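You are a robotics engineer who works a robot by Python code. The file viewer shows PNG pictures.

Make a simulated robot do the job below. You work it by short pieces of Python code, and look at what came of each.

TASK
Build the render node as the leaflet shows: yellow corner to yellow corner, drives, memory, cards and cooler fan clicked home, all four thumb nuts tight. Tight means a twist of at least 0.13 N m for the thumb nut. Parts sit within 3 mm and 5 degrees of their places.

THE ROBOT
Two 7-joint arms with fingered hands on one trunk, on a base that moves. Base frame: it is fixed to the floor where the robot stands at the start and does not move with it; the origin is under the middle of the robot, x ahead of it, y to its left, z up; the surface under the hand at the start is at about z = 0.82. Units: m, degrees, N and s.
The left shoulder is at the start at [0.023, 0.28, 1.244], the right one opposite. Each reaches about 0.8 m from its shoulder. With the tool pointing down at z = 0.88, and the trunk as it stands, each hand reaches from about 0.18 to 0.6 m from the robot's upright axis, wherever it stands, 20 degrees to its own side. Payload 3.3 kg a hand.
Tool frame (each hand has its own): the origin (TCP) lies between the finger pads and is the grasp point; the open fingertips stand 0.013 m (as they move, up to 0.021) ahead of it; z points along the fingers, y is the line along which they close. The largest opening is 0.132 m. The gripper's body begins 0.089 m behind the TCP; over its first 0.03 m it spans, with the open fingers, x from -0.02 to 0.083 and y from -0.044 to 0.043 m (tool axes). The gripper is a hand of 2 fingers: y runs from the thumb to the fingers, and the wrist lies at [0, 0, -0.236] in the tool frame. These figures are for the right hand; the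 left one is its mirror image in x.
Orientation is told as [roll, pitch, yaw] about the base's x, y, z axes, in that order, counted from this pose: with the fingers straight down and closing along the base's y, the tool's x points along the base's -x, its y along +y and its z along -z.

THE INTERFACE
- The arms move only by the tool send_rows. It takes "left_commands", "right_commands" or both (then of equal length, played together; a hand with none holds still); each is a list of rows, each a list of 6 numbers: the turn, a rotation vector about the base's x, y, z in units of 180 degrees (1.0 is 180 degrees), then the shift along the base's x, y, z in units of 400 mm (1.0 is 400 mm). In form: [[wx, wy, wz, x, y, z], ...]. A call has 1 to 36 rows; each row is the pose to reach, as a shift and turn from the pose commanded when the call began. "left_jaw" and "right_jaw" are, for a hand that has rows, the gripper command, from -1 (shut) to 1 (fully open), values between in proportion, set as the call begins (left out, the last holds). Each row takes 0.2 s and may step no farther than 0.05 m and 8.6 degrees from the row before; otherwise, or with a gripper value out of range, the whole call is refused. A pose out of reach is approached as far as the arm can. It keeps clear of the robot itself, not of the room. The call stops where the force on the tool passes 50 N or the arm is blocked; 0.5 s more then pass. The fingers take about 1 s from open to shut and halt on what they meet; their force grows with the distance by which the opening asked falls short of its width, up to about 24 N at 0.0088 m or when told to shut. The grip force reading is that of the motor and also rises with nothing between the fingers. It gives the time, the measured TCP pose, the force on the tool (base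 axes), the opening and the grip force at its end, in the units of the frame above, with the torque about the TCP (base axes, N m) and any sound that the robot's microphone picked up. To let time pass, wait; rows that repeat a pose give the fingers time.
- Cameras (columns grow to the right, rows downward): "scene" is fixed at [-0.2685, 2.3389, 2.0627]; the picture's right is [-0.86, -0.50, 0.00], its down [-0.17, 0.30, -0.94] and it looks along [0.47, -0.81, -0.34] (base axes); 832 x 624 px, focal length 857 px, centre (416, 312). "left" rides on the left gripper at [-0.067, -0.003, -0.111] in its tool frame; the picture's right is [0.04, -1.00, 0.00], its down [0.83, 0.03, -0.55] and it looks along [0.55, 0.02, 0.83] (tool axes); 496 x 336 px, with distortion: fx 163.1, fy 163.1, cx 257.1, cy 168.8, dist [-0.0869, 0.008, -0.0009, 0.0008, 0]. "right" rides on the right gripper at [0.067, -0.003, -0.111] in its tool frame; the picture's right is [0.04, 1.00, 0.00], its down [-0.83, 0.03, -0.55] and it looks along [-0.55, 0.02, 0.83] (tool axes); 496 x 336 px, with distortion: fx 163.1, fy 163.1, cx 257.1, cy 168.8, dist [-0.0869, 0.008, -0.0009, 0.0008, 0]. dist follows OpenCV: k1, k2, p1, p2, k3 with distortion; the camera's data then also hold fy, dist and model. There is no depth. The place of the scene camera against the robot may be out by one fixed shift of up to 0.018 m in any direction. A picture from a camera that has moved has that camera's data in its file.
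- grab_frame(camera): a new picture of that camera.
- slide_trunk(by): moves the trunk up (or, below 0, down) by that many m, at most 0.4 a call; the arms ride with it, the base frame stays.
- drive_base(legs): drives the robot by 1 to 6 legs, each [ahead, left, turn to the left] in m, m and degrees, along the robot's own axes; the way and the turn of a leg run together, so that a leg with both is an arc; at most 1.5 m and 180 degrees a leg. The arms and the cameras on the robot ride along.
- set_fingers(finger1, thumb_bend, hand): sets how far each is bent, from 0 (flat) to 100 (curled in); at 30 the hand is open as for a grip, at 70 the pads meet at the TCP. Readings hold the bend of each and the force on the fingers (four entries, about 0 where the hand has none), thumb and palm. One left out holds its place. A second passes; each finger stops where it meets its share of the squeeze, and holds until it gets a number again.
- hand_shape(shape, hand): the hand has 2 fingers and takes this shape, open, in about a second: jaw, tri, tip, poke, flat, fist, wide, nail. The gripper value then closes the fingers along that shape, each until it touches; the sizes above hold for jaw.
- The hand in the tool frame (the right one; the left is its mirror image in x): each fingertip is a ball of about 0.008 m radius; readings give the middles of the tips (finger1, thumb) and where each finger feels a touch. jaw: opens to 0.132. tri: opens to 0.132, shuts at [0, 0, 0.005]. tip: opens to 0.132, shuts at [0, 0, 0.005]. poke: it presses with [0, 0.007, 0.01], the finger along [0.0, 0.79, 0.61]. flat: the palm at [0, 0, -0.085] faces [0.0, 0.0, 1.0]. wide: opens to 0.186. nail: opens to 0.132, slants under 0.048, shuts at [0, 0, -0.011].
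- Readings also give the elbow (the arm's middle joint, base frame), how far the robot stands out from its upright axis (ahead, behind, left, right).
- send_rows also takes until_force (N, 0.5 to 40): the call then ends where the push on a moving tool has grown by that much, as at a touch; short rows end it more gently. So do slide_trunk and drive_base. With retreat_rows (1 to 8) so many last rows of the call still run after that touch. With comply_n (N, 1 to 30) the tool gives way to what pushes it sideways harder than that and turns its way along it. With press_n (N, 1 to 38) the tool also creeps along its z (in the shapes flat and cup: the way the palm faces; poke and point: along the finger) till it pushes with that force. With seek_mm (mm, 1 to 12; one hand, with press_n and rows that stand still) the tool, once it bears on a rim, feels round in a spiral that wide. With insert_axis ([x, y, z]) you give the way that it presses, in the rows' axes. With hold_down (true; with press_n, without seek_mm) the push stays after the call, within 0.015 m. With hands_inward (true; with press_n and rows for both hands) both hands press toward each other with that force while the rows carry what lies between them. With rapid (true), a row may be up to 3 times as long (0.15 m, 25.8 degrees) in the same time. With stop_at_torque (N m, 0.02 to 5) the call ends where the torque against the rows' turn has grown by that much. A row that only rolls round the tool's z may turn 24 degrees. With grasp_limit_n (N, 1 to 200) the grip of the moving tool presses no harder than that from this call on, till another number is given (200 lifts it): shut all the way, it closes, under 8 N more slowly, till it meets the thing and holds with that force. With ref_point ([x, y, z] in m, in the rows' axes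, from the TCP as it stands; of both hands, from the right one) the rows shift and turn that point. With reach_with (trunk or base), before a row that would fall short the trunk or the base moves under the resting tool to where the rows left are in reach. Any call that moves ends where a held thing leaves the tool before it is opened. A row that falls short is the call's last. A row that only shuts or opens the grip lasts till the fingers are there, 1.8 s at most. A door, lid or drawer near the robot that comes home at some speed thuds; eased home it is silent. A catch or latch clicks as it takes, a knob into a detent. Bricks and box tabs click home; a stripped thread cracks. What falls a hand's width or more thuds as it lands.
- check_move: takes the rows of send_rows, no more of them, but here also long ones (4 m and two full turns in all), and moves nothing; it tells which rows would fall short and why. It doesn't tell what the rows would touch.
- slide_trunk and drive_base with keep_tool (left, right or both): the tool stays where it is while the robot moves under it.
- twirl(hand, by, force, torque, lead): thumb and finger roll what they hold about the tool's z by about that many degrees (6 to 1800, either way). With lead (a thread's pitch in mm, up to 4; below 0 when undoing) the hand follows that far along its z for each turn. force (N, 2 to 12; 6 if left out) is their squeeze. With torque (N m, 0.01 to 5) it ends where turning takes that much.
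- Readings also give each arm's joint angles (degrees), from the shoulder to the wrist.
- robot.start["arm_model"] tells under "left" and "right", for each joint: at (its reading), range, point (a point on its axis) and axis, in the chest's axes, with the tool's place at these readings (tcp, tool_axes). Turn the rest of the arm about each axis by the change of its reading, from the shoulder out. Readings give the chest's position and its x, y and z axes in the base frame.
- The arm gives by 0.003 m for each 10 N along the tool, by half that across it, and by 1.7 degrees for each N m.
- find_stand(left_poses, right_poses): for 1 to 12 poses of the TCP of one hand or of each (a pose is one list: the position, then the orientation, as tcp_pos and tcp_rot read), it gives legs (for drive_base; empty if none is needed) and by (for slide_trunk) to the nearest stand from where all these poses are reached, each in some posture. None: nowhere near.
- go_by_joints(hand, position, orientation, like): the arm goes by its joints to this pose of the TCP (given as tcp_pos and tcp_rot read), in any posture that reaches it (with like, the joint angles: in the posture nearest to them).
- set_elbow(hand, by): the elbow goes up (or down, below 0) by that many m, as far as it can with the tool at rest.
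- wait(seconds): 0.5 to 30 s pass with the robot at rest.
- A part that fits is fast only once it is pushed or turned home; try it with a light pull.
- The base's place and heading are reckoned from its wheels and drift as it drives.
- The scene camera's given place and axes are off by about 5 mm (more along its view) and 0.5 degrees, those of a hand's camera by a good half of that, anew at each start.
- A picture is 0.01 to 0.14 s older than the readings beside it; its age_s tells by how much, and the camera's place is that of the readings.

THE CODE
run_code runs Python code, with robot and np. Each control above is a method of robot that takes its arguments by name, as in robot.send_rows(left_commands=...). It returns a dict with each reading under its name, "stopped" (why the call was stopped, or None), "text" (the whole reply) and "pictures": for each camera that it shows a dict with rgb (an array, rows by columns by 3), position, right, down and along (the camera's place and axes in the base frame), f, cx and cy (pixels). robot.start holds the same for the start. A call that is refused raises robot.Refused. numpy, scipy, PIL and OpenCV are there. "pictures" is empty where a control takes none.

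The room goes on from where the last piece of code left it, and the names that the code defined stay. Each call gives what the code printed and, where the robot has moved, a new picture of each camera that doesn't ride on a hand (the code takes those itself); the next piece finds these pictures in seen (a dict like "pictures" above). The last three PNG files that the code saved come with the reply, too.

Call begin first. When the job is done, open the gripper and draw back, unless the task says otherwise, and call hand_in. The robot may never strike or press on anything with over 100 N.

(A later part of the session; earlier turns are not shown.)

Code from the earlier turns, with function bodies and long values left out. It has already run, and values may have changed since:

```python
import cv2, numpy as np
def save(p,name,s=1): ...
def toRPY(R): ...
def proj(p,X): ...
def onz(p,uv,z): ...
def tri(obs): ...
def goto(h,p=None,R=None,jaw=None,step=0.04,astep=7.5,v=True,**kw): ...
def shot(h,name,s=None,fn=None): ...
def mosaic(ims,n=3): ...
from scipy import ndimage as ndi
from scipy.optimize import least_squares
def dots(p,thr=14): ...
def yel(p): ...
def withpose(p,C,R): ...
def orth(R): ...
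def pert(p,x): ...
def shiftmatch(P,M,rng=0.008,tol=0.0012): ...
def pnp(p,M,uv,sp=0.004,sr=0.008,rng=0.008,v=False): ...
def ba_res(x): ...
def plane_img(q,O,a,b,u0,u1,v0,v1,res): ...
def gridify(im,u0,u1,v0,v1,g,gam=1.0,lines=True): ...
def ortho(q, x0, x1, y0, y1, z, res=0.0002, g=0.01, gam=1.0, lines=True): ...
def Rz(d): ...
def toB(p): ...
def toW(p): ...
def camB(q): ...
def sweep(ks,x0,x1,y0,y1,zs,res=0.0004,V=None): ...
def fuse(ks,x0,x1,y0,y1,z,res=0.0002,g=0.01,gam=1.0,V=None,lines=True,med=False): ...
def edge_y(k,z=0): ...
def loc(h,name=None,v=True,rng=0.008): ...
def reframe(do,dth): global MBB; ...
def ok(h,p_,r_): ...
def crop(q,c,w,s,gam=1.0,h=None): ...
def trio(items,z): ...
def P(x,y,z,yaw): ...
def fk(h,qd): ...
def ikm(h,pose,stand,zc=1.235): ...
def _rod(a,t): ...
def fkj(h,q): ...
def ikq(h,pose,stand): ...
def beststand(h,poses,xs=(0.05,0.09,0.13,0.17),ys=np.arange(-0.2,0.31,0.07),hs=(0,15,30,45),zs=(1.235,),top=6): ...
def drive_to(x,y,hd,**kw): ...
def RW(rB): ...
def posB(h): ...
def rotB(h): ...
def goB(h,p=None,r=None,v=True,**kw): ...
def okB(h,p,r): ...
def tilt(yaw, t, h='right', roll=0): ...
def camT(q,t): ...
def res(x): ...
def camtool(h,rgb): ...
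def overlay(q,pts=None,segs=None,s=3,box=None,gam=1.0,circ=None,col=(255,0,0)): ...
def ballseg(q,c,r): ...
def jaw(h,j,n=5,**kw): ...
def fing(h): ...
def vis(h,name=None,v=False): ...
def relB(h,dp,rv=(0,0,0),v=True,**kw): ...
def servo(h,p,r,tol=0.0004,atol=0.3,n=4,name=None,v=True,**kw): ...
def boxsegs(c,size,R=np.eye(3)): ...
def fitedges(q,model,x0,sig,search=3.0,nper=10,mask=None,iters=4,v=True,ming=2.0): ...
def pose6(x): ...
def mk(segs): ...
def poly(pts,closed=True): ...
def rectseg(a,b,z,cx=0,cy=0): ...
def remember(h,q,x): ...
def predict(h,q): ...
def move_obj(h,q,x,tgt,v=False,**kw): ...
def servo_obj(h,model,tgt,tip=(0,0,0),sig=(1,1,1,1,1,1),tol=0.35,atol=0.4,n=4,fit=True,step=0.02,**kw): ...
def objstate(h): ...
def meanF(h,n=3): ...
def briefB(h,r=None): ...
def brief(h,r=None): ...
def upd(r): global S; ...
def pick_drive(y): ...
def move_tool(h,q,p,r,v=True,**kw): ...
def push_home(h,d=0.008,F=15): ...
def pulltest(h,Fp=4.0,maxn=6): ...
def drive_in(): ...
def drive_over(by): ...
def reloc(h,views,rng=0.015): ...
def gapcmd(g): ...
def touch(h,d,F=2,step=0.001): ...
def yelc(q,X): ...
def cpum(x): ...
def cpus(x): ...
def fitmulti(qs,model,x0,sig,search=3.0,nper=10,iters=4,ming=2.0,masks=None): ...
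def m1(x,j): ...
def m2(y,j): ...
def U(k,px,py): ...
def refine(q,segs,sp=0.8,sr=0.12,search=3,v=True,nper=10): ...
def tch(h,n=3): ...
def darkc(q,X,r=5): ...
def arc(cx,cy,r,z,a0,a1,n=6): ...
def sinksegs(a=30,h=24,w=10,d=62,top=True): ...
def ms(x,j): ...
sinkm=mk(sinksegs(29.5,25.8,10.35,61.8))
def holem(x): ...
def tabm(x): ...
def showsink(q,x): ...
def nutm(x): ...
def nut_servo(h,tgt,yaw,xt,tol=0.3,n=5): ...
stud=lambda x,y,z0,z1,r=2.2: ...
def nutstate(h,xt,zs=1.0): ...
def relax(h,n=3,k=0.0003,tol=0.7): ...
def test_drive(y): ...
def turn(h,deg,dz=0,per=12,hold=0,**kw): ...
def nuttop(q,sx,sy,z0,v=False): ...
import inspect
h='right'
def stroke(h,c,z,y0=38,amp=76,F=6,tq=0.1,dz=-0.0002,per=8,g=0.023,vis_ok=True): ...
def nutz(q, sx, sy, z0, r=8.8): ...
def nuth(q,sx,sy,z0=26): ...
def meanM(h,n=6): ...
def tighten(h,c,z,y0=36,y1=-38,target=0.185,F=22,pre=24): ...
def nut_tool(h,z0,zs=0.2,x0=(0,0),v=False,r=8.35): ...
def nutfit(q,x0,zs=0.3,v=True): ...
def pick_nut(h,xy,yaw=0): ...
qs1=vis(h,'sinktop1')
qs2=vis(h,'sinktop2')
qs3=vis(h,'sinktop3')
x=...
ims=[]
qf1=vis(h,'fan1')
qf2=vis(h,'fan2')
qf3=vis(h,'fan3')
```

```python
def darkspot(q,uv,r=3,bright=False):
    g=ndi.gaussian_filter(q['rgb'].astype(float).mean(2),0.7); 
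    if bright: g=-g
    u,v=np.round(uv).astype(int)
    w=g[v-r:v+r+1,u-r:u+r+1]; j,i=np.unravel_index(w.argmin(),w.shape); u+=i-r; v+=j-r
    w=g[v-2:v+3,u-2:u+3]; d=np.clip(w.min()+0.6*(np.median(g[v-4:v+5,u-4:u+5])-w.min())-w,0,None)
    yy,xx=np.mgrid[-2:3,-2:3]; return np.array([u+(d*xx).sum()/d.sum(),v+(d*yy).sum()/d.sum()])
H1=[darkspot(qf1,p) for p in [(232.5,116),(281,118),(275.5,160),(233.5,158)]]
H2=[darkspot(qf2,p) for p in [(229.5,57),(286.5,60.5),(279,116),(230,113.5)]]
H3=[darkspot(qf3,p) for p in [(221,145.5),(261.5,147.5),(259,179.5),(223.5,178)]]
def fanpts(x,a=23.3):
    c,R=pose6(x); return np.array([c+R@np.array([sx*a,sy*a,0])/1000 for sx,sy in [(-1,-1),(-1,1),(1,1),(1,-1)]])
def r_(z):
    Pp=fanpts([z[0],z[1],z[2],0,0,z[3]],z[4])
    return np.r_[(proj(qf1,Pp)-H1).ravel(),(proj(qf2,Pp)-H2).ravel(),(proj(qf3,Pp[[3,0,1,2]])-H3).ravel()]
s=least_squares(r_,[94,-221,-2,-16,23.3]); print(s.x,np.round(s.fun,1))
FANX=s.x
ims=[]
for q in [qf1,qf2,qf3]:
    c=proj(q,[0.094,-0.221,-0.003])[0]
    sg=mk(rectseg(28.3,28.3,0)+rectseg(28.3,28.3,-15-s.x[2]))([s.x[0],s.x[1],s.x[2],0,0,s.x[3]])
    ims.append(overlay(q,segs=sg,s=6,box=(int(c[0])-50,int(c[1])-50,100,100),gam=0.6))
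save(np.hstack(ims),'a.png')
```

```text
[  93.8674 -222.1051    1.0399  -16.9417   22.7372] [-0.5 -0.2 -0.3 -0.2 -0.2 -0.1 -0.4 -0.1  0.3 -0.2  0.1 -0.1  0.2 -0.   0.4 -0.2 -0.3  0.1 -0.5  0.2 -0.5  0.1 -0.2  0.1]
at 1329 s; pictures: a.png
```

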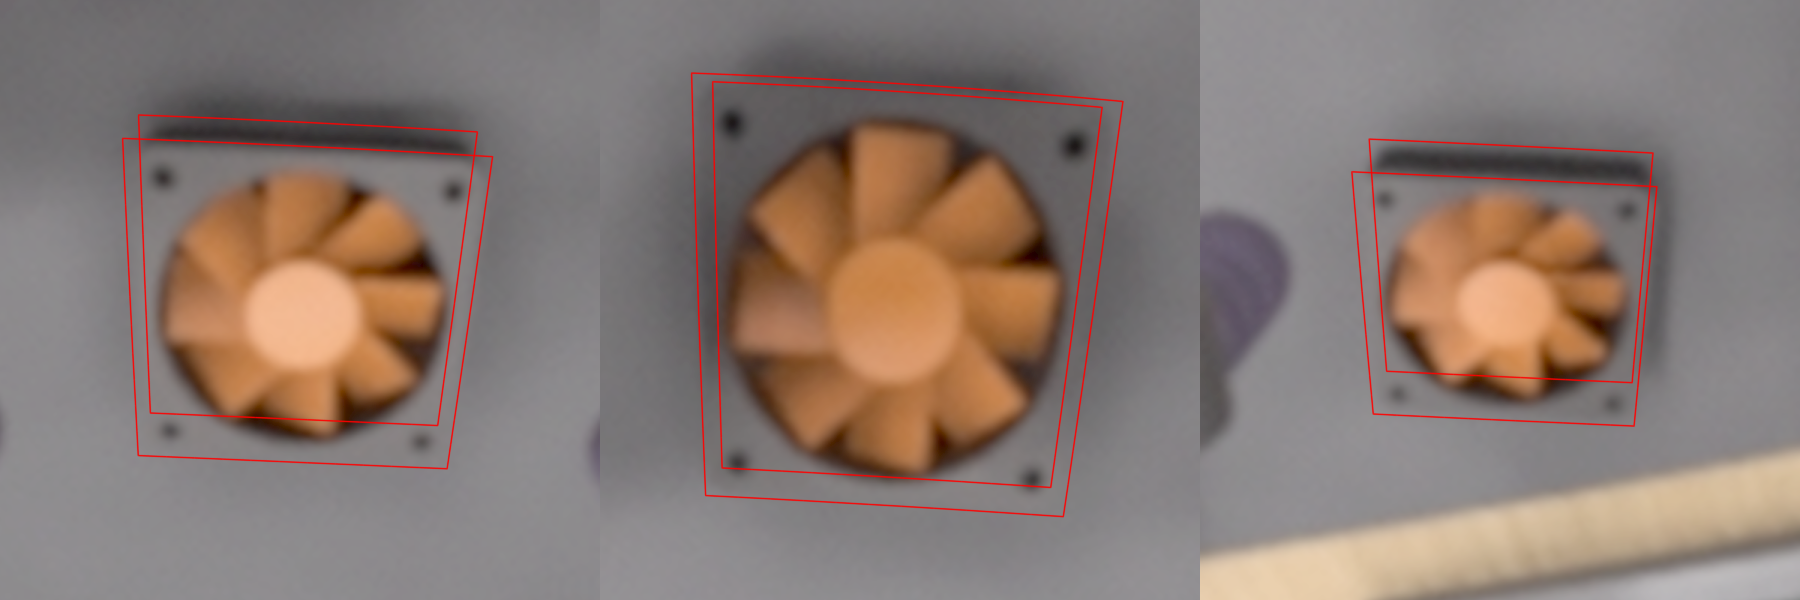

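```python
def fanfit(q,x0,sig=(2,2,2,3,3,3),a=22.75,v=True):
    x0=np.array(x0,float); sig=np.array(sig,float)
    uv=np.array([darkspot(q,p) for p in proj(q,fanpts(x0,a))])
    s=least_squares(lambda z:np.r_[(proj(q,fanpts(x0+z*sig,a))-uv).ravel()/0.15,z],np.zeros(6))
    x=x0+s.x*sig
    if v: print('fan',np.round(x,2),'res px',np.round(np.abs(s.fun[:8]).max()*0.15,2))
    return x
goB(h,np.array([93.9,-222.1,60])/1000,[0,0,-16.9],step=0.02)
jaw(h,gapcmd(0.072),n=3)
goB(h,np.array([93.9,-222.1,22])/1000,[0,0,-16.9],step=0.01,until_force=3)
q=vis(h); x=fanfit(q,[93.9,-222.1,0.5,0,0,-16.9],sig=(2,2,1,0.01,0.01,2)); print(q['tp'])
move_tool(h,q,np.array([x[0],x[1],x[2]+1.0])/1000,[0,0,x[5]],step=0.004,until_force=3)
q=vis(h); x=fanfit(q,x,sig=(2,2,1,0.01,0.01,2)); print(q['tp'],toRPY(q['tR']))
move_tool(h,q,np.array([x[0],x[1],x[2]+1.0])/1000,[0,0,x[5]],step=0.004,hold=1)
q=vis(h); x=fanfit(q,x,sig=(2,2,1,0.01,0.01,2)); print(q['tp'],toRPY(q['tR']))
save(q,'a.png',2)
```

```text
r t 1332.1 B [  93.3 -222.    60.3] [ -0.4   0.3 -17.1] F [-0.  -0.8  0. ] M [-0.    0.02 -0.01] gap 0.0797 gf 0.0  
r t 1335.1 B [  95.3 -221.8   23.7] [ -0.2  -0.3 -16.8] F [ 0.1 -0.1  0. ] M [-0.    0.01 -0.02] gap 0.0706 gf 0.1  
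fan [  93.99 -221.91    0.97   -0.     -0.    -16.94] res px 0.06
[ 0.0965 -0.2222  0.0227]
r t 1336.7 B [  92.6 -221.1    1.4] [  0.1   0.2 -17. ] F [-0.3  0.6 -0.5] M [-0.02  0.03  0.01] gap 0.0706 gf 0.1  
fan [  93.35 -222.07    0.18   -0.     -0.    -16.87] res px 0.2
[ 0.0931 -0.2222  0.0015] [  0.1237   0.1918 -16.9538]
r t 1337.2 B [  92.5 -220.7    2.3] [  0.1   0.2 -17. ] F [-0.7  0.5 -0.4] M [ 0.01 -0.03 -0.03] gap 0.0706 gf 0.1  
fan [  92.31 -221.23    1.06   -0.     -0.    -16.89] res px 0.16
[ 0.0914 -0.2207  0.0018] [  0.0789   0.2316 -16.9318]
at 1337 s; pictures: scene, a.png
```

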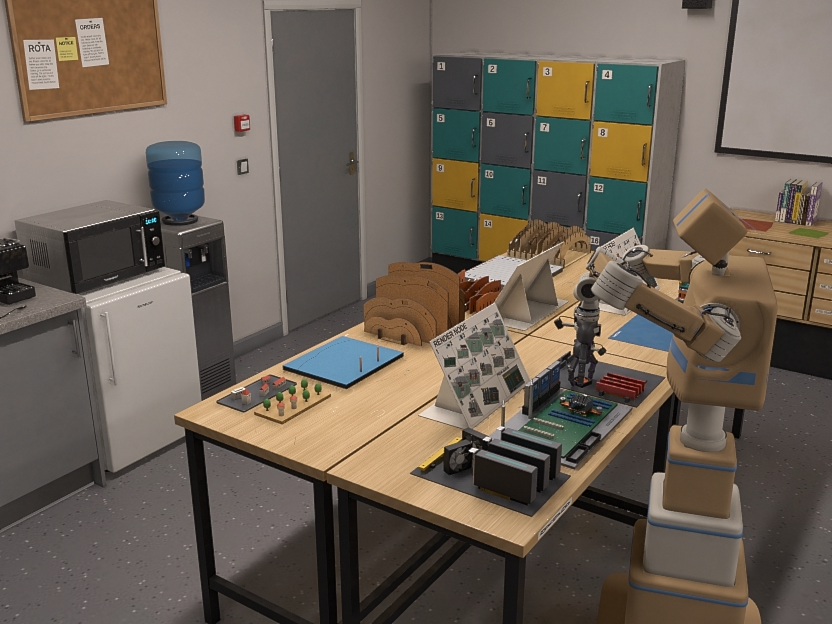

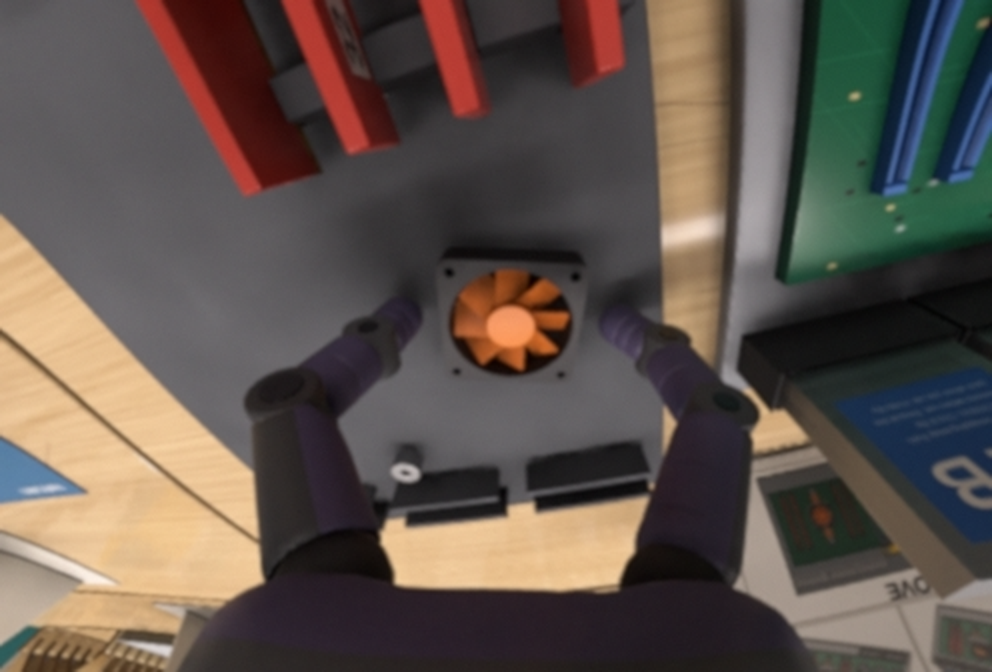

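```python
move_tool(h,q,np.array([x[0],x[1],x[2]+0.7])/1000,[0,0,x[5]],step=0.004,hold=1)
jaw(h,-1,n=6,grasp_limit_n=10); tch(h,2)
relB(h,[0,0,0.03],step=0.006); tch(h,2)
q=vis(h)
x=fanfit(q,[q['tp'][0]*1000,q['tp'][1]*1000,q['tp'][2]*1000-0.7,0,0,-16.9],sig=(2,2,1,3,3,2)); print(q['tp'],toRPY(q['tR']))
save(q,'a.png',2)
```

```text
r t 1337.7 B [  94.2 -220.4    1.7] [  0.2  -0.4 -17. ] F [0.1 0.4 0.5] M [ 0.01 -0.02 -0.02] gap 0.0706 gf 0.1  
t 1340.7 touch [[0.0, 28.3, 5.2], [0.0, -28.2, 5.4]] gap 0.0511 ff [9.6, 0.0, 0.1, 0.1, 9.6, 0.0] tips [[0.1, 32.3, 4.8], [-0.1, -33.1, 4.8]]
r t 1342.1 B [  94.8 -220.    32. ] [  0.2  -0.4 -17. ] F [ 0.2 -0.1  0.8] M [ 0.02  0.02 -0.02] gap 0.0511 gf 9.8  
t 1343.1 touch [[-0.4, 28.2, 4.9], [0.2, -28.3, 4.9]] gap 0.0511 ff [9.6, 0.0, 0.0, 0.0, 9.6, 0.1] tips [[0.1, 32.3, 4.8], [-0.1, -33.1, 4.8]]
fan [  94.25 -222.01   28.82    0.44   -0.37  -16.97] res px 0.02
[ 0.0947 -0.2223  0.0297] [  0.2328  -0.4747 -16.9447]
at 1343 s; pictures: scene, a.png
```

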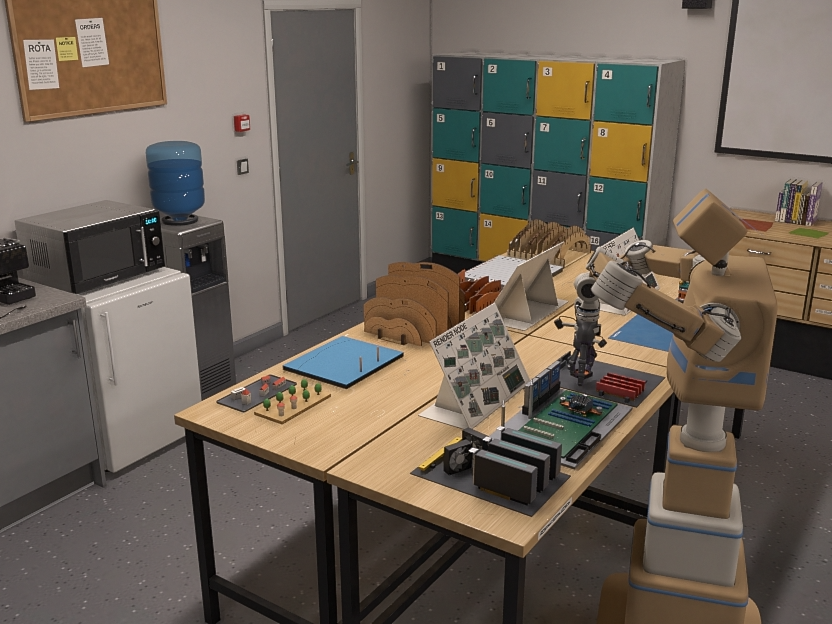

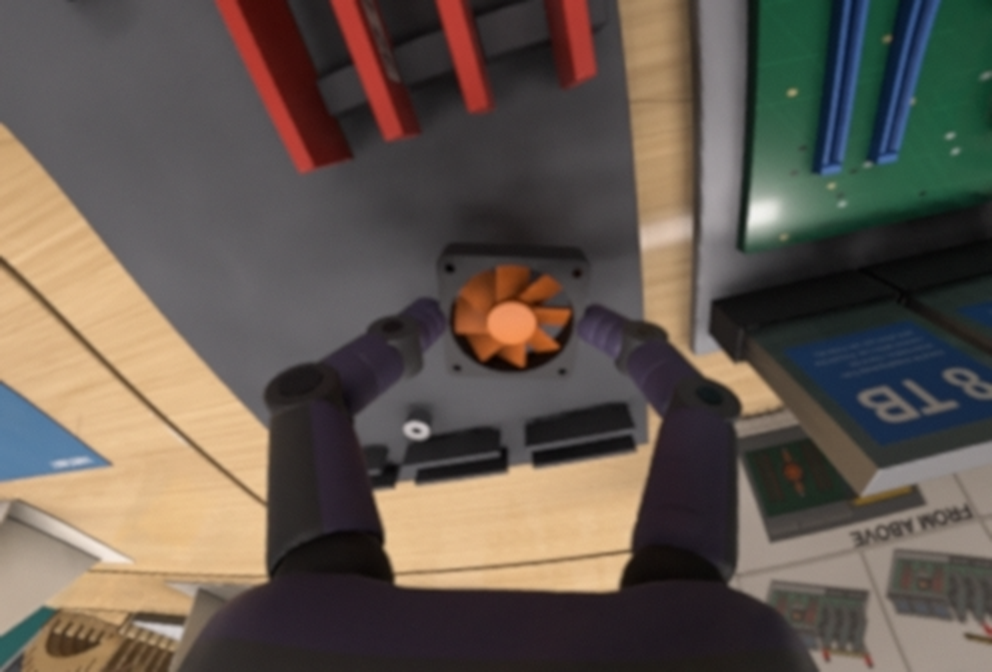

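```python
remember(h,q,x)
goB(h,np.array([80,-222,90])/1000,[0,0,-10],step=0.015)
goB(h,np.array([0,-100,90])/1000,[0,0,0],step=0.02)
goB(h,np.array([0,0,85])/1000,[0,0,0],step=0.02)
q=vis(h); x=fanfit(q,predict(h,q),sig=(0.7,0.7,0.5,1.5,0.5,1)); remember(h,q,x)
tgt=[-0.2,0.4,64,0,0,0]
q,x=servo_obj(h,None,tgt,tip=(0,0,-15),fit=False,tol=0.3,step=0.008)
c=proj(q,[0,0,0.05])[0]
sg=mk(rectseg(28.2,28.2,0)+rectseg(28.2,28.2,-15))(x)+mk(rectseg(28.2,28.2,0))([-0.2,0.4,37,0,0,0])
save(np.hstack([overlay(q,s=7,box=(int(c[0])-55,int(c[1])-55,110,100),gam=0.6),overlay(q,segs=sg,s=7,box=(int(c[0])-55,int(c[1])-55,110,100),gam=0.6)]),'a.png')
```

```text
r t 1344.6 B [  79.3 -224.5   90. ] [-0.1  0.1 -9.8] F [-0.5  0.3 -0.6] M [-0.04 -0.03 -0.01] gap 0.0511 gf 9.7  
r t 1346.7 B [  0.4 -98.7  88.9] [-0.1 -0.1 -0.3] F [-0.   0.3 -0.4] M [0.01 0.01 0.02] gap 0.0508 gf 10.5  
r t 1348.7 B [ 1.8 -2.6 86.8] [-0.1 -0.1  0.1] F [-0.5  0.5 -0.4] M [-0.01 -0.   -0.02] gap 0.0508 gf 9.9  
fan [ 0.68 -1.89 85.2  -0.33  0.39 -0.09] res px 0.08
 n 24 tip err [ -0.79   2.37 -21.21] ang [ 0.33 -0.38  0.09] inhand [0.6 0.2 0.6]
 n 23 tip err [ 0.87 -2.03 -0.92] ang [0.09 0.01 0.04] inhand [0.6 0.2 0.6]
 n 24 tip err [ 0.79 -0.42  0.74] ang [ 0.05 -0.08  0.08] inhand [0.6 0.2 0.6]
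 n 22 tip err [ 0.6  -0.35  0.02] ang [ 0.06 -0.03  0.07] inhand [0.6 0.2 0.6]
 n 22 tip err [-0.37  0.46  0.4 ] ang [-0.16  0.29 -0.37] inhand [0.6 0.2 0.6]
at 1351 s; pictures: scene, a.png
```

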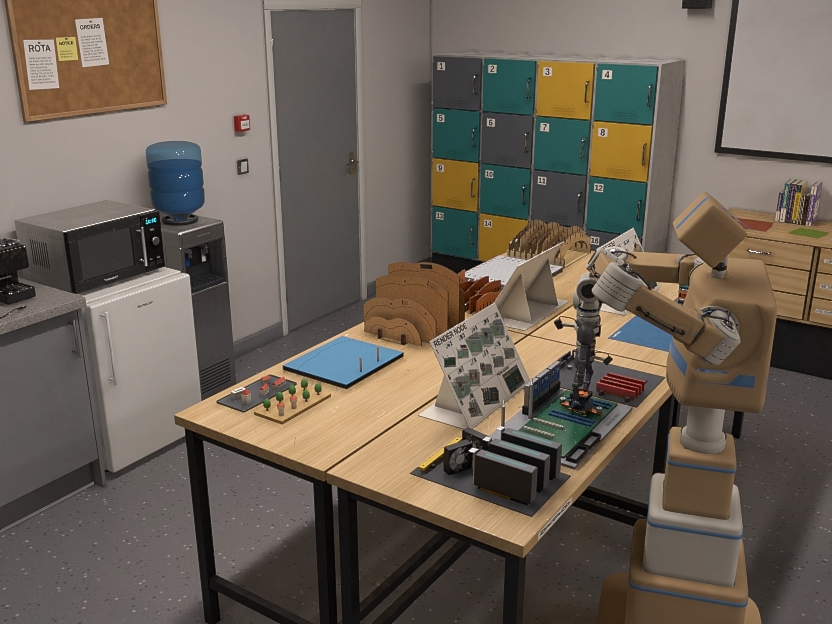

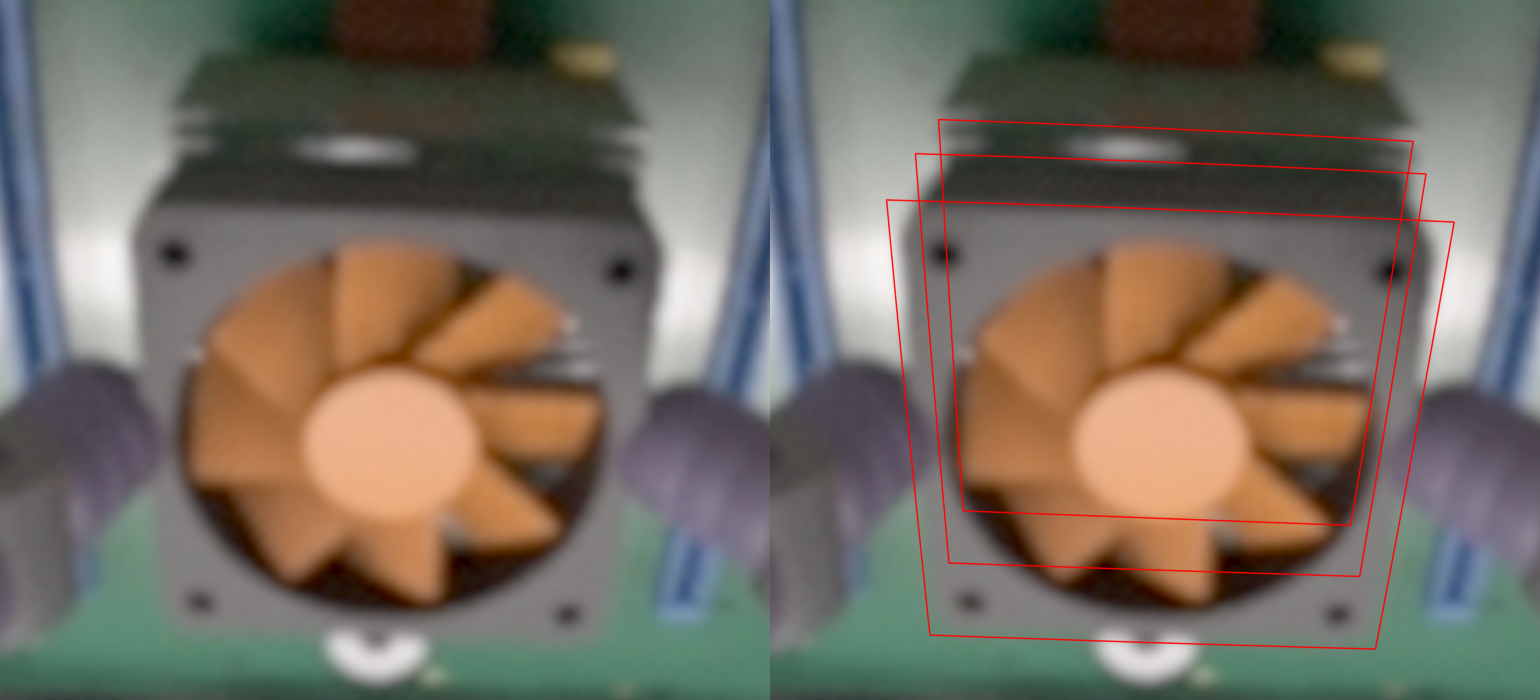

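```python
relB(h,[0,0,-0.006],step=0.0015,until_force=3)
q,x=servo_obj(h,None,[-0.2,0.4,57.5,0,0,0],tip=(0,0,-15),fit=False,tol=0.35,step=0.004,n=3)
relB(h,[0,0,-0.012],step=0.0008,until_force=4)
q,x=objstate(h); x2=fanfit(q,x,sig=(1,1,1,2,2,1)); print(meanF(h,4))
```

```text
r t 1352.6 B [ 1.1 -1.  58.9] [ 0.6 -0.7  0.7] F [-0.   0.2 -0.2] M [-0.03 -0.01  0.  ] gap 0.0508 gf 9.6  
 n 27 tip err [-0.36 -0.04 -0.27] ang [-0.17  0.32 -0.43] inhand [0.6 0.2 0.6]
 n 27 tip err [1.18 0.26 0.17] ang [-0.34 -0.49  0.12] inhand [0.6 0.2 0.6]
 n 22 tip err [ 0.32 -0.06  0.58] ang [0.1  0.26 0.07] inhand [0.6 0.2 0.6]
r t 1355.5 B [ 0.3 -1.1 56.6] [ 0.2 -0.6  0.1] F [-2.7  1.6  1.3] M [-0.04  0.04  0.02] gap 0.0508 gf 10.2 STOP stopped in row 5 (right hand): the force on the tool changed by as much as was asked; the commanded pose now l 
  obj [-0.9  0.3 55.1 -0.1 -0.3 -0.1] n 23
fan [-1.39  0.38 55.25  0.18 -3.33 -0.  ] res px 0.11
[-3.61  0.39  1.74]
at 1356 s; pictures: scene
```

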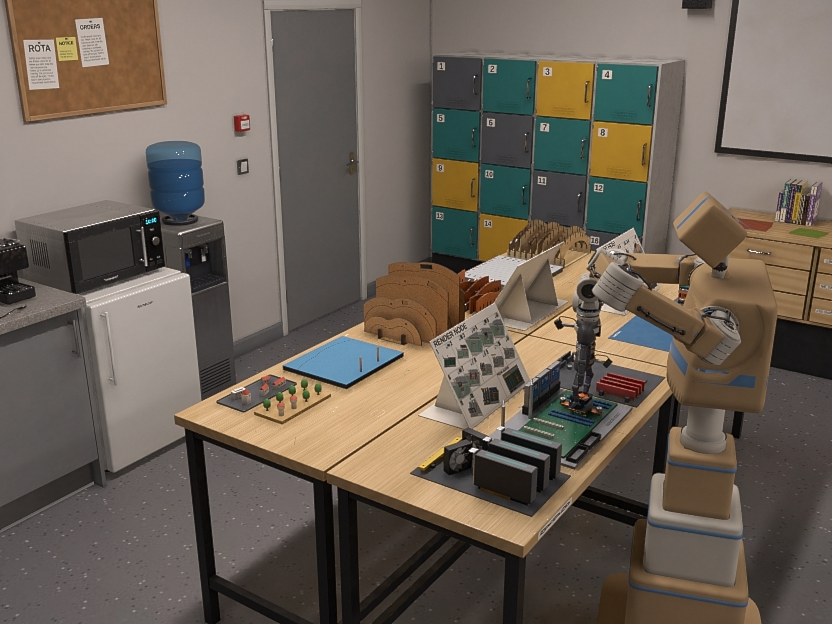

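```python
F=relax(h,n=3)
q,x=objstate(h); x2=fanfit(q,x2,sig=(1,1,1,2,2,1))
relB(h,[0,0,-0.006],step=0.0006,until_force=4)
q,x=objstate(h); x2=fanfit(q,np.r_[x[:3],x2[3:]],sig=(1,1,1,2,2,1)); print(meanF(h,4))
c=proj(q,[0,0,0.05])[0]
save(overlay(q,s=7,box=(int(c[0])-55,int(c[1])-55,110,100),gam=0.6),'a.png')
```

```text
F [-4.07  0.32  1.84]
  F [-0.72  0.2   1.43]
  F [-0.97  0.14  1.21]
  obj [-1.2  0.3 55.  -0.1 -0.3 -0.1] n 22
fan [-1.48  0.35 55.19  0.08 -3.32 -0.06] res px 0.09
   *** heard: snap at 1362.8
r t 1362.8 B [-0.2  0.8 54.5] [ 0.1 -0.7  0.1] F [-0.3 -0.5  1.9] M [-0.05 -0.   -0.01] gap 0.0508 gf 10.0 STOP stopped in row 8 (right hand): the force on the tool changed by as much as was asked; the commanded pose now l HEARD snap
  obj [-1.3  0.7 53.2 -0.2 -0.3 -0.1] n 25
fan [-1.33  0.7  53.53 -0.35 -0.13 -0.04] res px 0.06
[-0.66 -0.13  2.  ]
at 1364 s; pictures: scene, a.png
```

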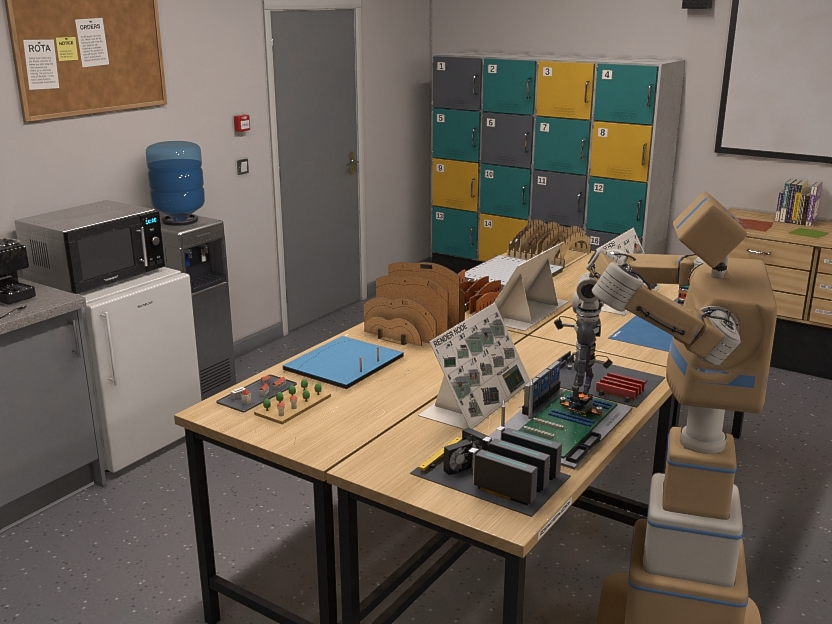

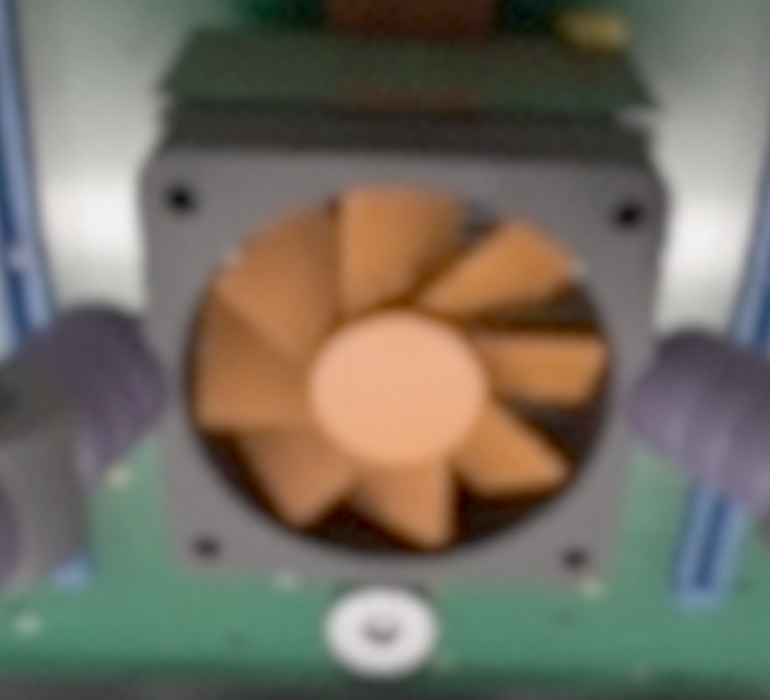

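```python
relB(h,[0,0,-0.003],step=0.0005,until_force=4); print(meanF(h,3))
jaw(h,gapcmd(0.072),n=4); briefB(h)
q=vis(h); FANSEAT=fanfit(q,x2,sig=(1,1,1,2,2,1))
relB(h,[0,0,0.06],step=0.01,until_force=4)
goB(h,np.array([-20,-225,115])/1000,[0,0,0],step=0.03)
jaw(h,gapcmd(0.05),n=3)
goB(h,np.array([-20,-225,60])/1000,[0,0,0],step=0.02)
qm1=vis(h,'mem1'); print(qm1['n'])
save(qm1,'a.png',2)
goB(h,np.array([-45,-225,70])/1000,[0,0,0],step=0.02)
goB(h,np.array([-45,-225,70])/1000,[0,0,90],step=0.02)
qm2=vis(h,'mem2'); print(qm2['n'])
save(qm2,'b.png',2)
```

```text
r t 1365.7 B [-0.1  0.7 54.4] [ 0.1 -0.7  0.2] F [-0.8  1.1  0.7] M [-0.04 -0.02  0.04] gap 0.0508 gf 10.2 STOP stopped in row 6 (right hand): the force on the tool changed by as much as was asked; the commanded pose now l 
[-1.31  0.15  1.46]
r t 1367.9 B [ 0.1  0.7 54.1] [ 0.2 -0.7  0.1] F [-0.4  0.1 -0.7] M [-0.03  0.02  0.  ] gap 0.0718 gf 0.0  
fan [-1.34  0.65 53.4  -0.38 -0.1  -0.12] res px 0.11
r t 1370.7 B [  0.6   0.  113.8] [ 0.2 -0.7  0.1] F [0.5 0.8 0. ] M [ 0.01  0.01 -0.01] gap 0.0718 gf 0.2  
r t 1373.4 B [ -22.5 -229.1  116.6] [0.  0.  0.1] F [-0.5 -0.   0.8] M [ 0.02 -0.01  0.  ] gap 0.0718 gf 0.1  
r t 1376.6 B [ -16.5 -218.9   60.2] [0.  0.  0.1] F [-0.3 -0.4  0.2] M [-0.01  0.04 -0.04] gap 0.05 gf 0.1  
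7
r t 1377.5 B [ -44.9 -227.5   69.8] [ 0.1 -0.1  0.1] F [ 0.2 -0.1  0.5] M [-0.    0.01 -0.01] gap 0.05 gf 0.1  
r t 1380.4 B [ -46.9 -224.9   67.3] [-0.1 -0.1 90. ] F [-1.2  0.4  0.7] M [0.01 0.01 0.04] gap 0.05 gf 0.0  
0
at 1380 s; pictures: scene, a.png, b.png
```

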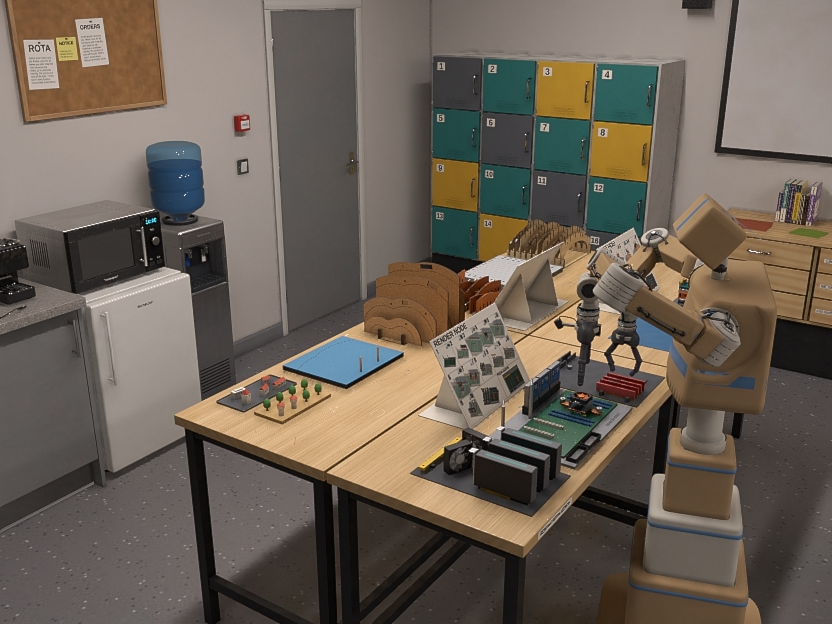

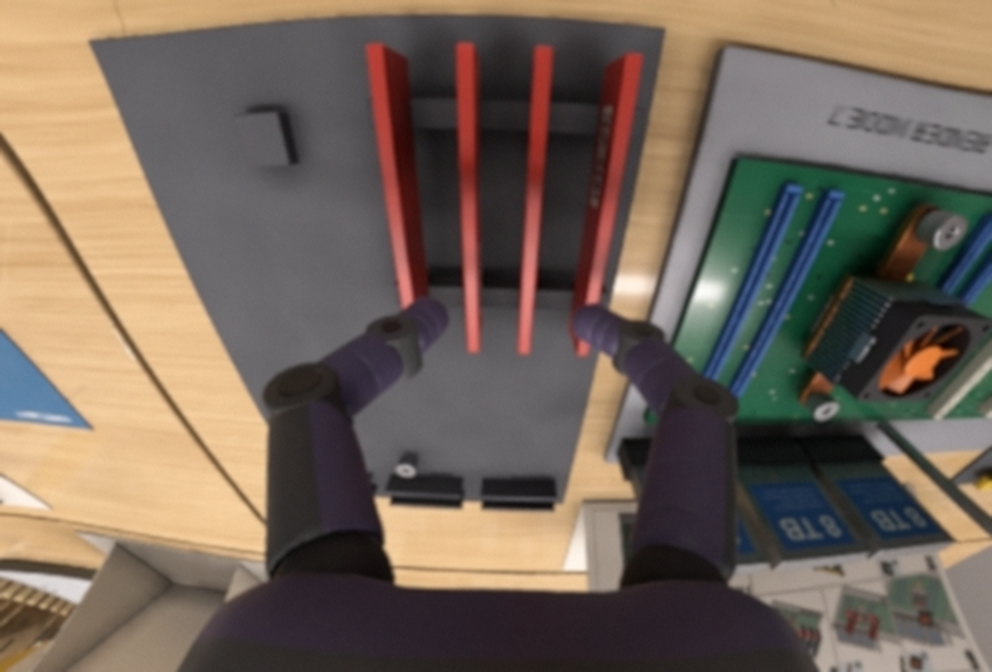

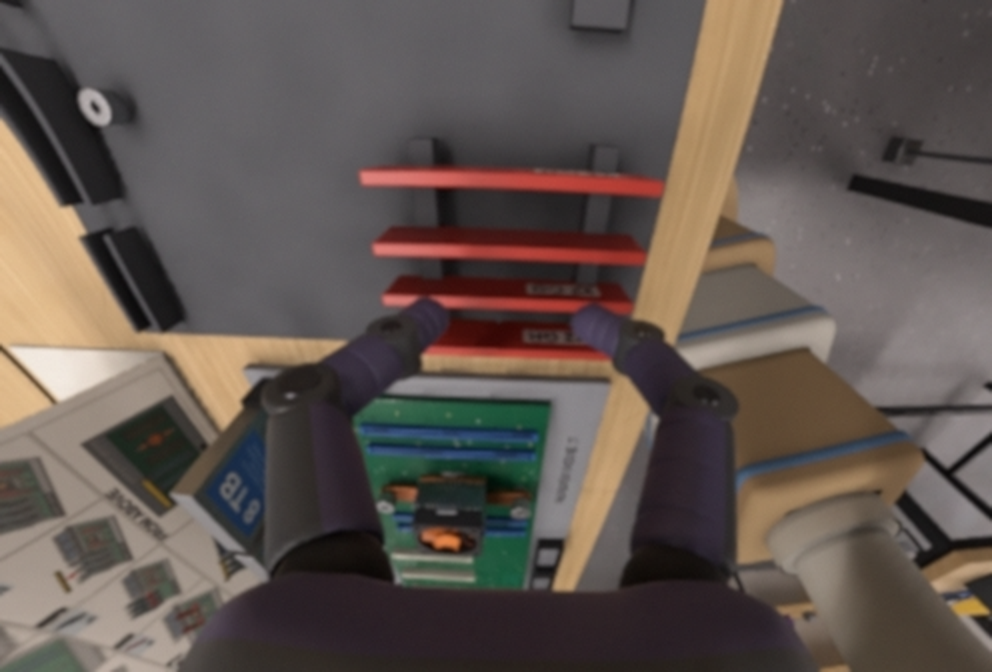

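```python
upd(robot.hand_shape(shape='wide',hand='right')); fing(h)
for j in [0.8,0.65,0.55,0.45]:
    jaw(h,j,n=4); fing(h)
jaw(h,0.7,n=4)
qm3=vis(h,'mem3')
def stop(L,W): return rectseg(L,W,0)
ys=[-180,-210,-240,-270]
def mm_(x,j):
    sg=[]
    for i in range(4):
        off=x[7:10] if j==1 else np.zeros(3)
        sg+=mk(rectseg(x[4],x[5],0,0,-i*x[6]))([x[0]+off[0],x[1]+off[1],x[2]+off[2],0,0,x[3]])
    return sg
x0=[-45,-180,21,0,66.5,3.5,30,0,0,0]
save(overlay(qm1,segs=mm_(x0,0),s=3,box=(150,0,200,200)),'a.png')
save(overlay(qm3,segs=mm_(x0,1),s=4,box=(150,60,220,140)),'b.png')
```

```text
1381.3 wide gap 0.1568 gf 0.2 tips [[-0.9, 99.7, -10.0], [-0.1, -98.4, -11.3]] bend [5.0, 30.0] ff [0.0, 0.0, 0.1, 0.0, 0.1, 0.0] {}
1382.4 wide gap 0.1658 gf 0.1 tips [[0.2, 91.8, -6.4], [0.2, -92.4, -7.1]] bend [13.0, 4.0] ff [0.0, 0.0, 0.0, 0.1, 0.0, 0.0] {}
1384.0 wide gap 0.1522 gf 0.0 tips [[-0.1, 83.4, -0.9], [-0.3, -84.8, -1.8]] bend [21.0, 17.0] ff [0.0, 0.0, 0.1, 0.1, 0.1, 0.0] {}
1385.6 wide gap 0.1403 gf 0.0 tips [[1.3, 79.0, 2.4], [-0.3, -79.3, 2.5]] bend [24.0, 23.0] ff [0.0, 0.1, 0.1, 0.1, 0.1, 0.0] {}
1386.8 wide gap 0.1316 gf 0.1 tips [[0.7, 76.4, 4.6], [0.0, -76.3, 4.0]] bend [29.0, 30.0] ff [0.0, 0.0, 0.1, 0.1, 0.1, 0.1] {}
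at 1388 s; pictures: scene, a.png, b.png
```

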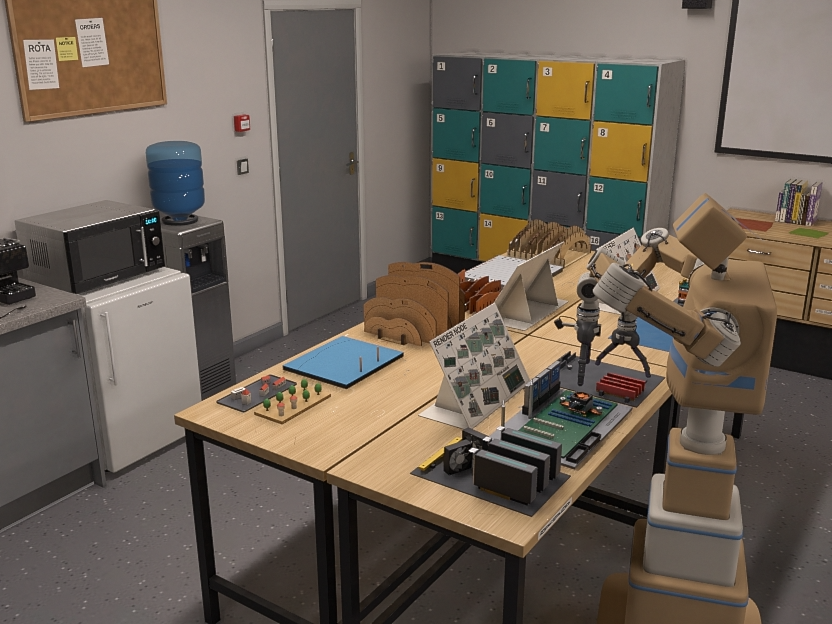

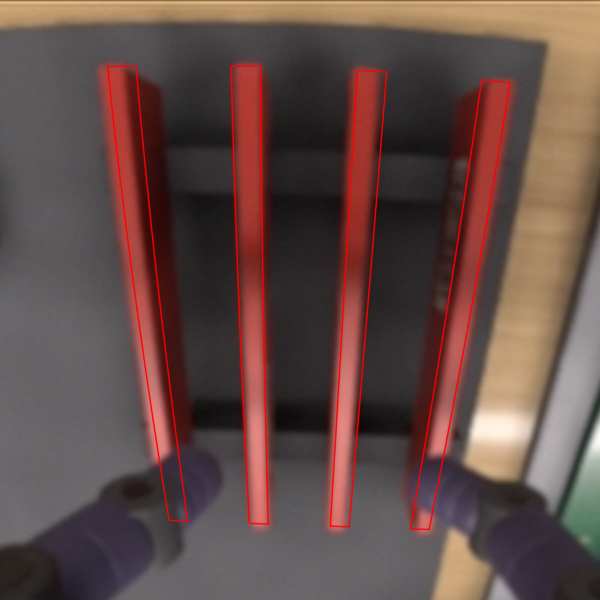

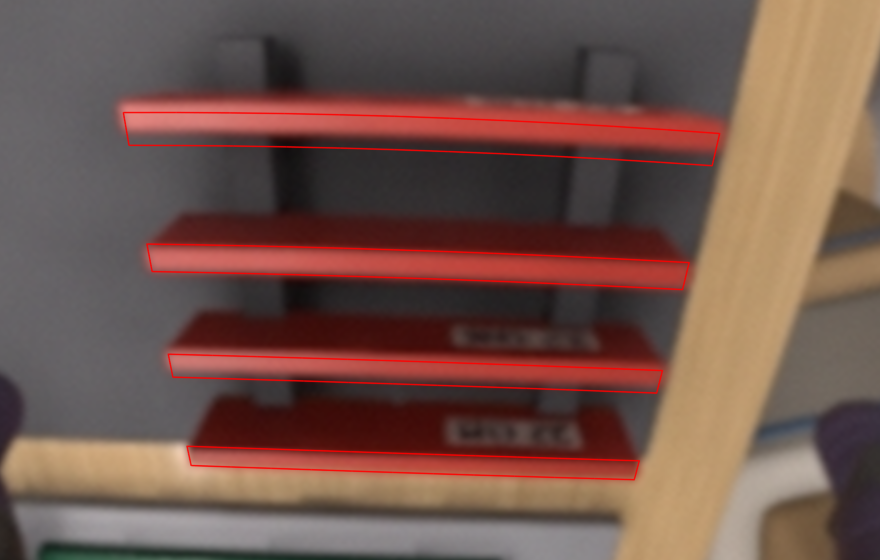

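```python
def mm2(x,j):
    sg=[]; off=x[4:7] if j==1 else np.zeros(3)
    for i in range(4):
        r=rectseg(x[2],x[3],0)
        if j==0 and i in (0,3): r=[r[3],((-x[2],-x[3],0),(40,-x[3],0)),((-x[2],x[3],0),(40,x[3],0))]
        sg+=mk(r)([x[7+i]+off[0],x[11+i]+off[1],x[0]+off[2],0,0,x[1]])
    return sg
x=fitmulti([qm1,qm3],mm2,[21,0,66.5,3.5,0,0,0,-45,-45,-45,-45,-180,-210,-240,-272],[2,1,2,1,1,1,1,2,2,2,2,2,2,2,2],search=2.5,nper=6)
MEMX=x
save(overlay(qm3,segs=mm2(x,1),s=4,box=(150,60,220,140)),'b.png')
jaw(h,0.62,n=3)
goB(h,np.array([x[7],x[11],70])/1000,[0,0,90],step=0.02)
goB(h,np.array([x[7],x[11],42])/1000,[0,0,90],step=0.01,until_force=3)
q=vis(h); print(q['n'],q['tp'])
save(overlay(q,segs=mm2(x,0),s=4,box=(140,40,240,160),gam=0.6),'a.png')
```

```text
fit n [84, 94] rms px 0.33 x [  21.87    0.09   67.41    3.16   -1.48   -0.88    0.01  -44.23  -44.38  -44.34  -44.21 -178.82 -211.47 -239.36 -271.99] sd [1.47 0.07 0.68 0.05 0.4  0.73 0.21 0.42 0.41 0.41 0.41 0.43 0.12 0.21 0.53]
r t 1391.2 B [ -44.  -179.1   70.1] [-0.1  0.  90.4] F [-0.5 -0.8  0. ] M [0.   0.   0.02] gap 0.151 gf 0.2  
r t 1392.8 B [ -43.8 -179.9   42. ] [-0.   0.1 89.7] F [0.5 0.  0.3] M [-0.    0.02  0.  ] gap 0.151 gf 0.0  
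0 [-0.0442 -0.1799  0.0422]
at 1393 s; pictures: scene, b.png, a.png
```

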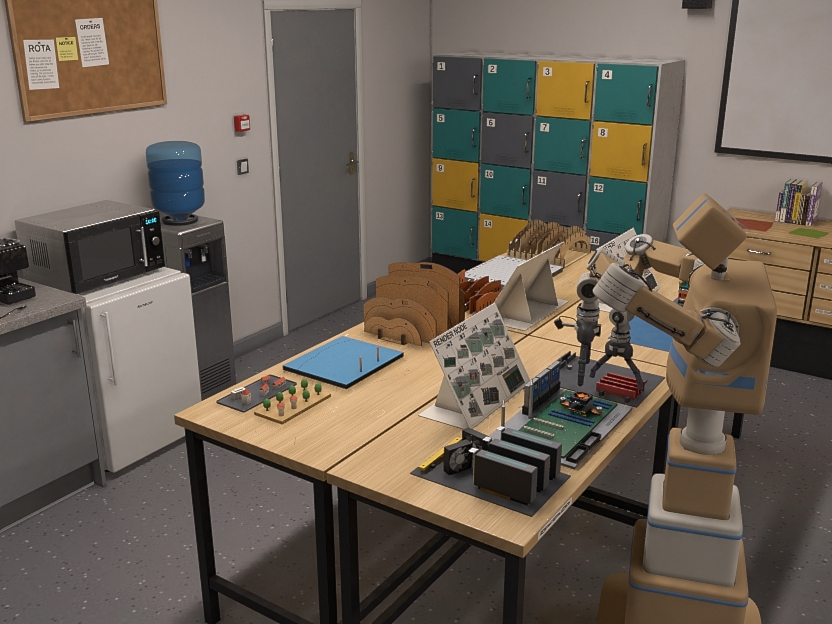

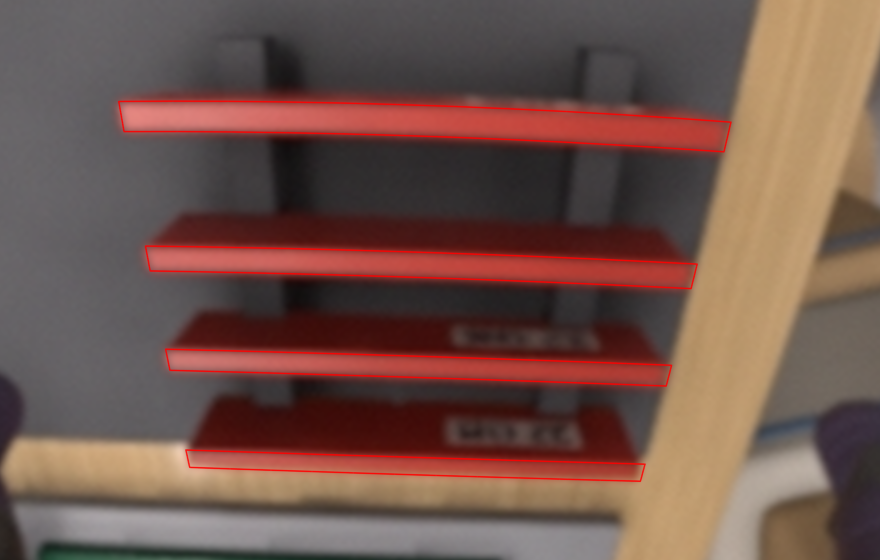

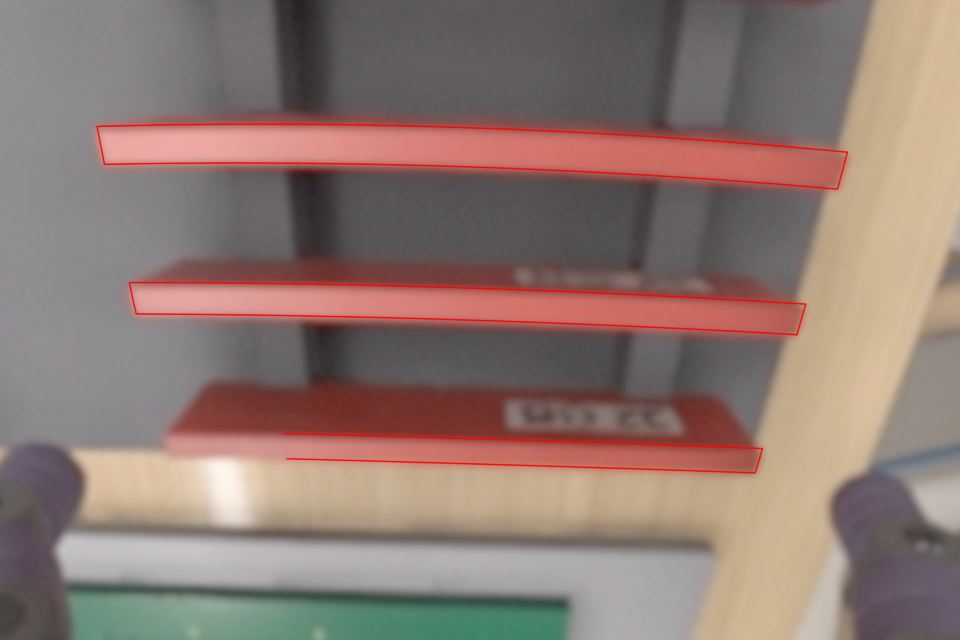

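```python
ML,MW=66.7,3.15
stopm=mk(rectseg(ML,MW,0))
def stickfit(q,x0,v=True,zs=0.7):
    x=fitedges(q,lambda x:stopm([x[0],x[1],x[2],0,0,x[3]]),x0,[2,2,zs,1],nper=8,search=2.5,v=v); return x
def approach_stick(h,x0,yaw):
    q=vis(h); x=stickfit(q,x0)
    move_tool(h,q,np.array([x[0],x[1],x[2]+0.3])/1000,[0,0,yaw+x[3]],step=0.004,until_force=3)
    for i in range(4):
        q=vis(h); x=stickfit(q,x); e=x[:3]-q['tp']*1000; ea=(x[3]+yaw-toRPY(q['tR'])[2]+180)%360-180; print('  err',np.round(e,2),round(ea,2))
        if abs(e[0])<1 and abs(e[1])<0.5 and abs(e[2]+0.3)<1 and abs(ea)<0.4: break
        move_tool(h,q,np.array([x[0],x[1],x[2]+0.3])/1000,[0,0,yaw+x[3]],step=0.004,hold=1,v=False)
    return q,x
q,x=approach_stick(h,[MEMX[7],MEMX[11],21.3,0],90)
save(overlay(q,segs=stopm([x[0],x[1],x[2],0,0,x[3]]),s=4,box=(130,110,260,100),gam=0.6),'a.png')
```

```text
fit n 31 / 32 rms px 0.32 x [ -44.21 -179.05   23.54    0.25] sd [0.1  0.13 0.19 0.13]
r t 1394.2 B [ -44.6 -177.1   22.3] [ 0.3 -0.1 90.2] F [ 1.2  0.4 -0.1] M [0.01 0.   0.02] gap 0.151 gf 0.1  
fit n 31 / 32 rms px 0.19 x [ -44.93 -177.52   21.6     0.09] sd [0.09 0.12 0.14 0.12]
  err [ 0.14 -0.5   0.65] -0.1
at 1394 s; pictures: scene, a.png
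```

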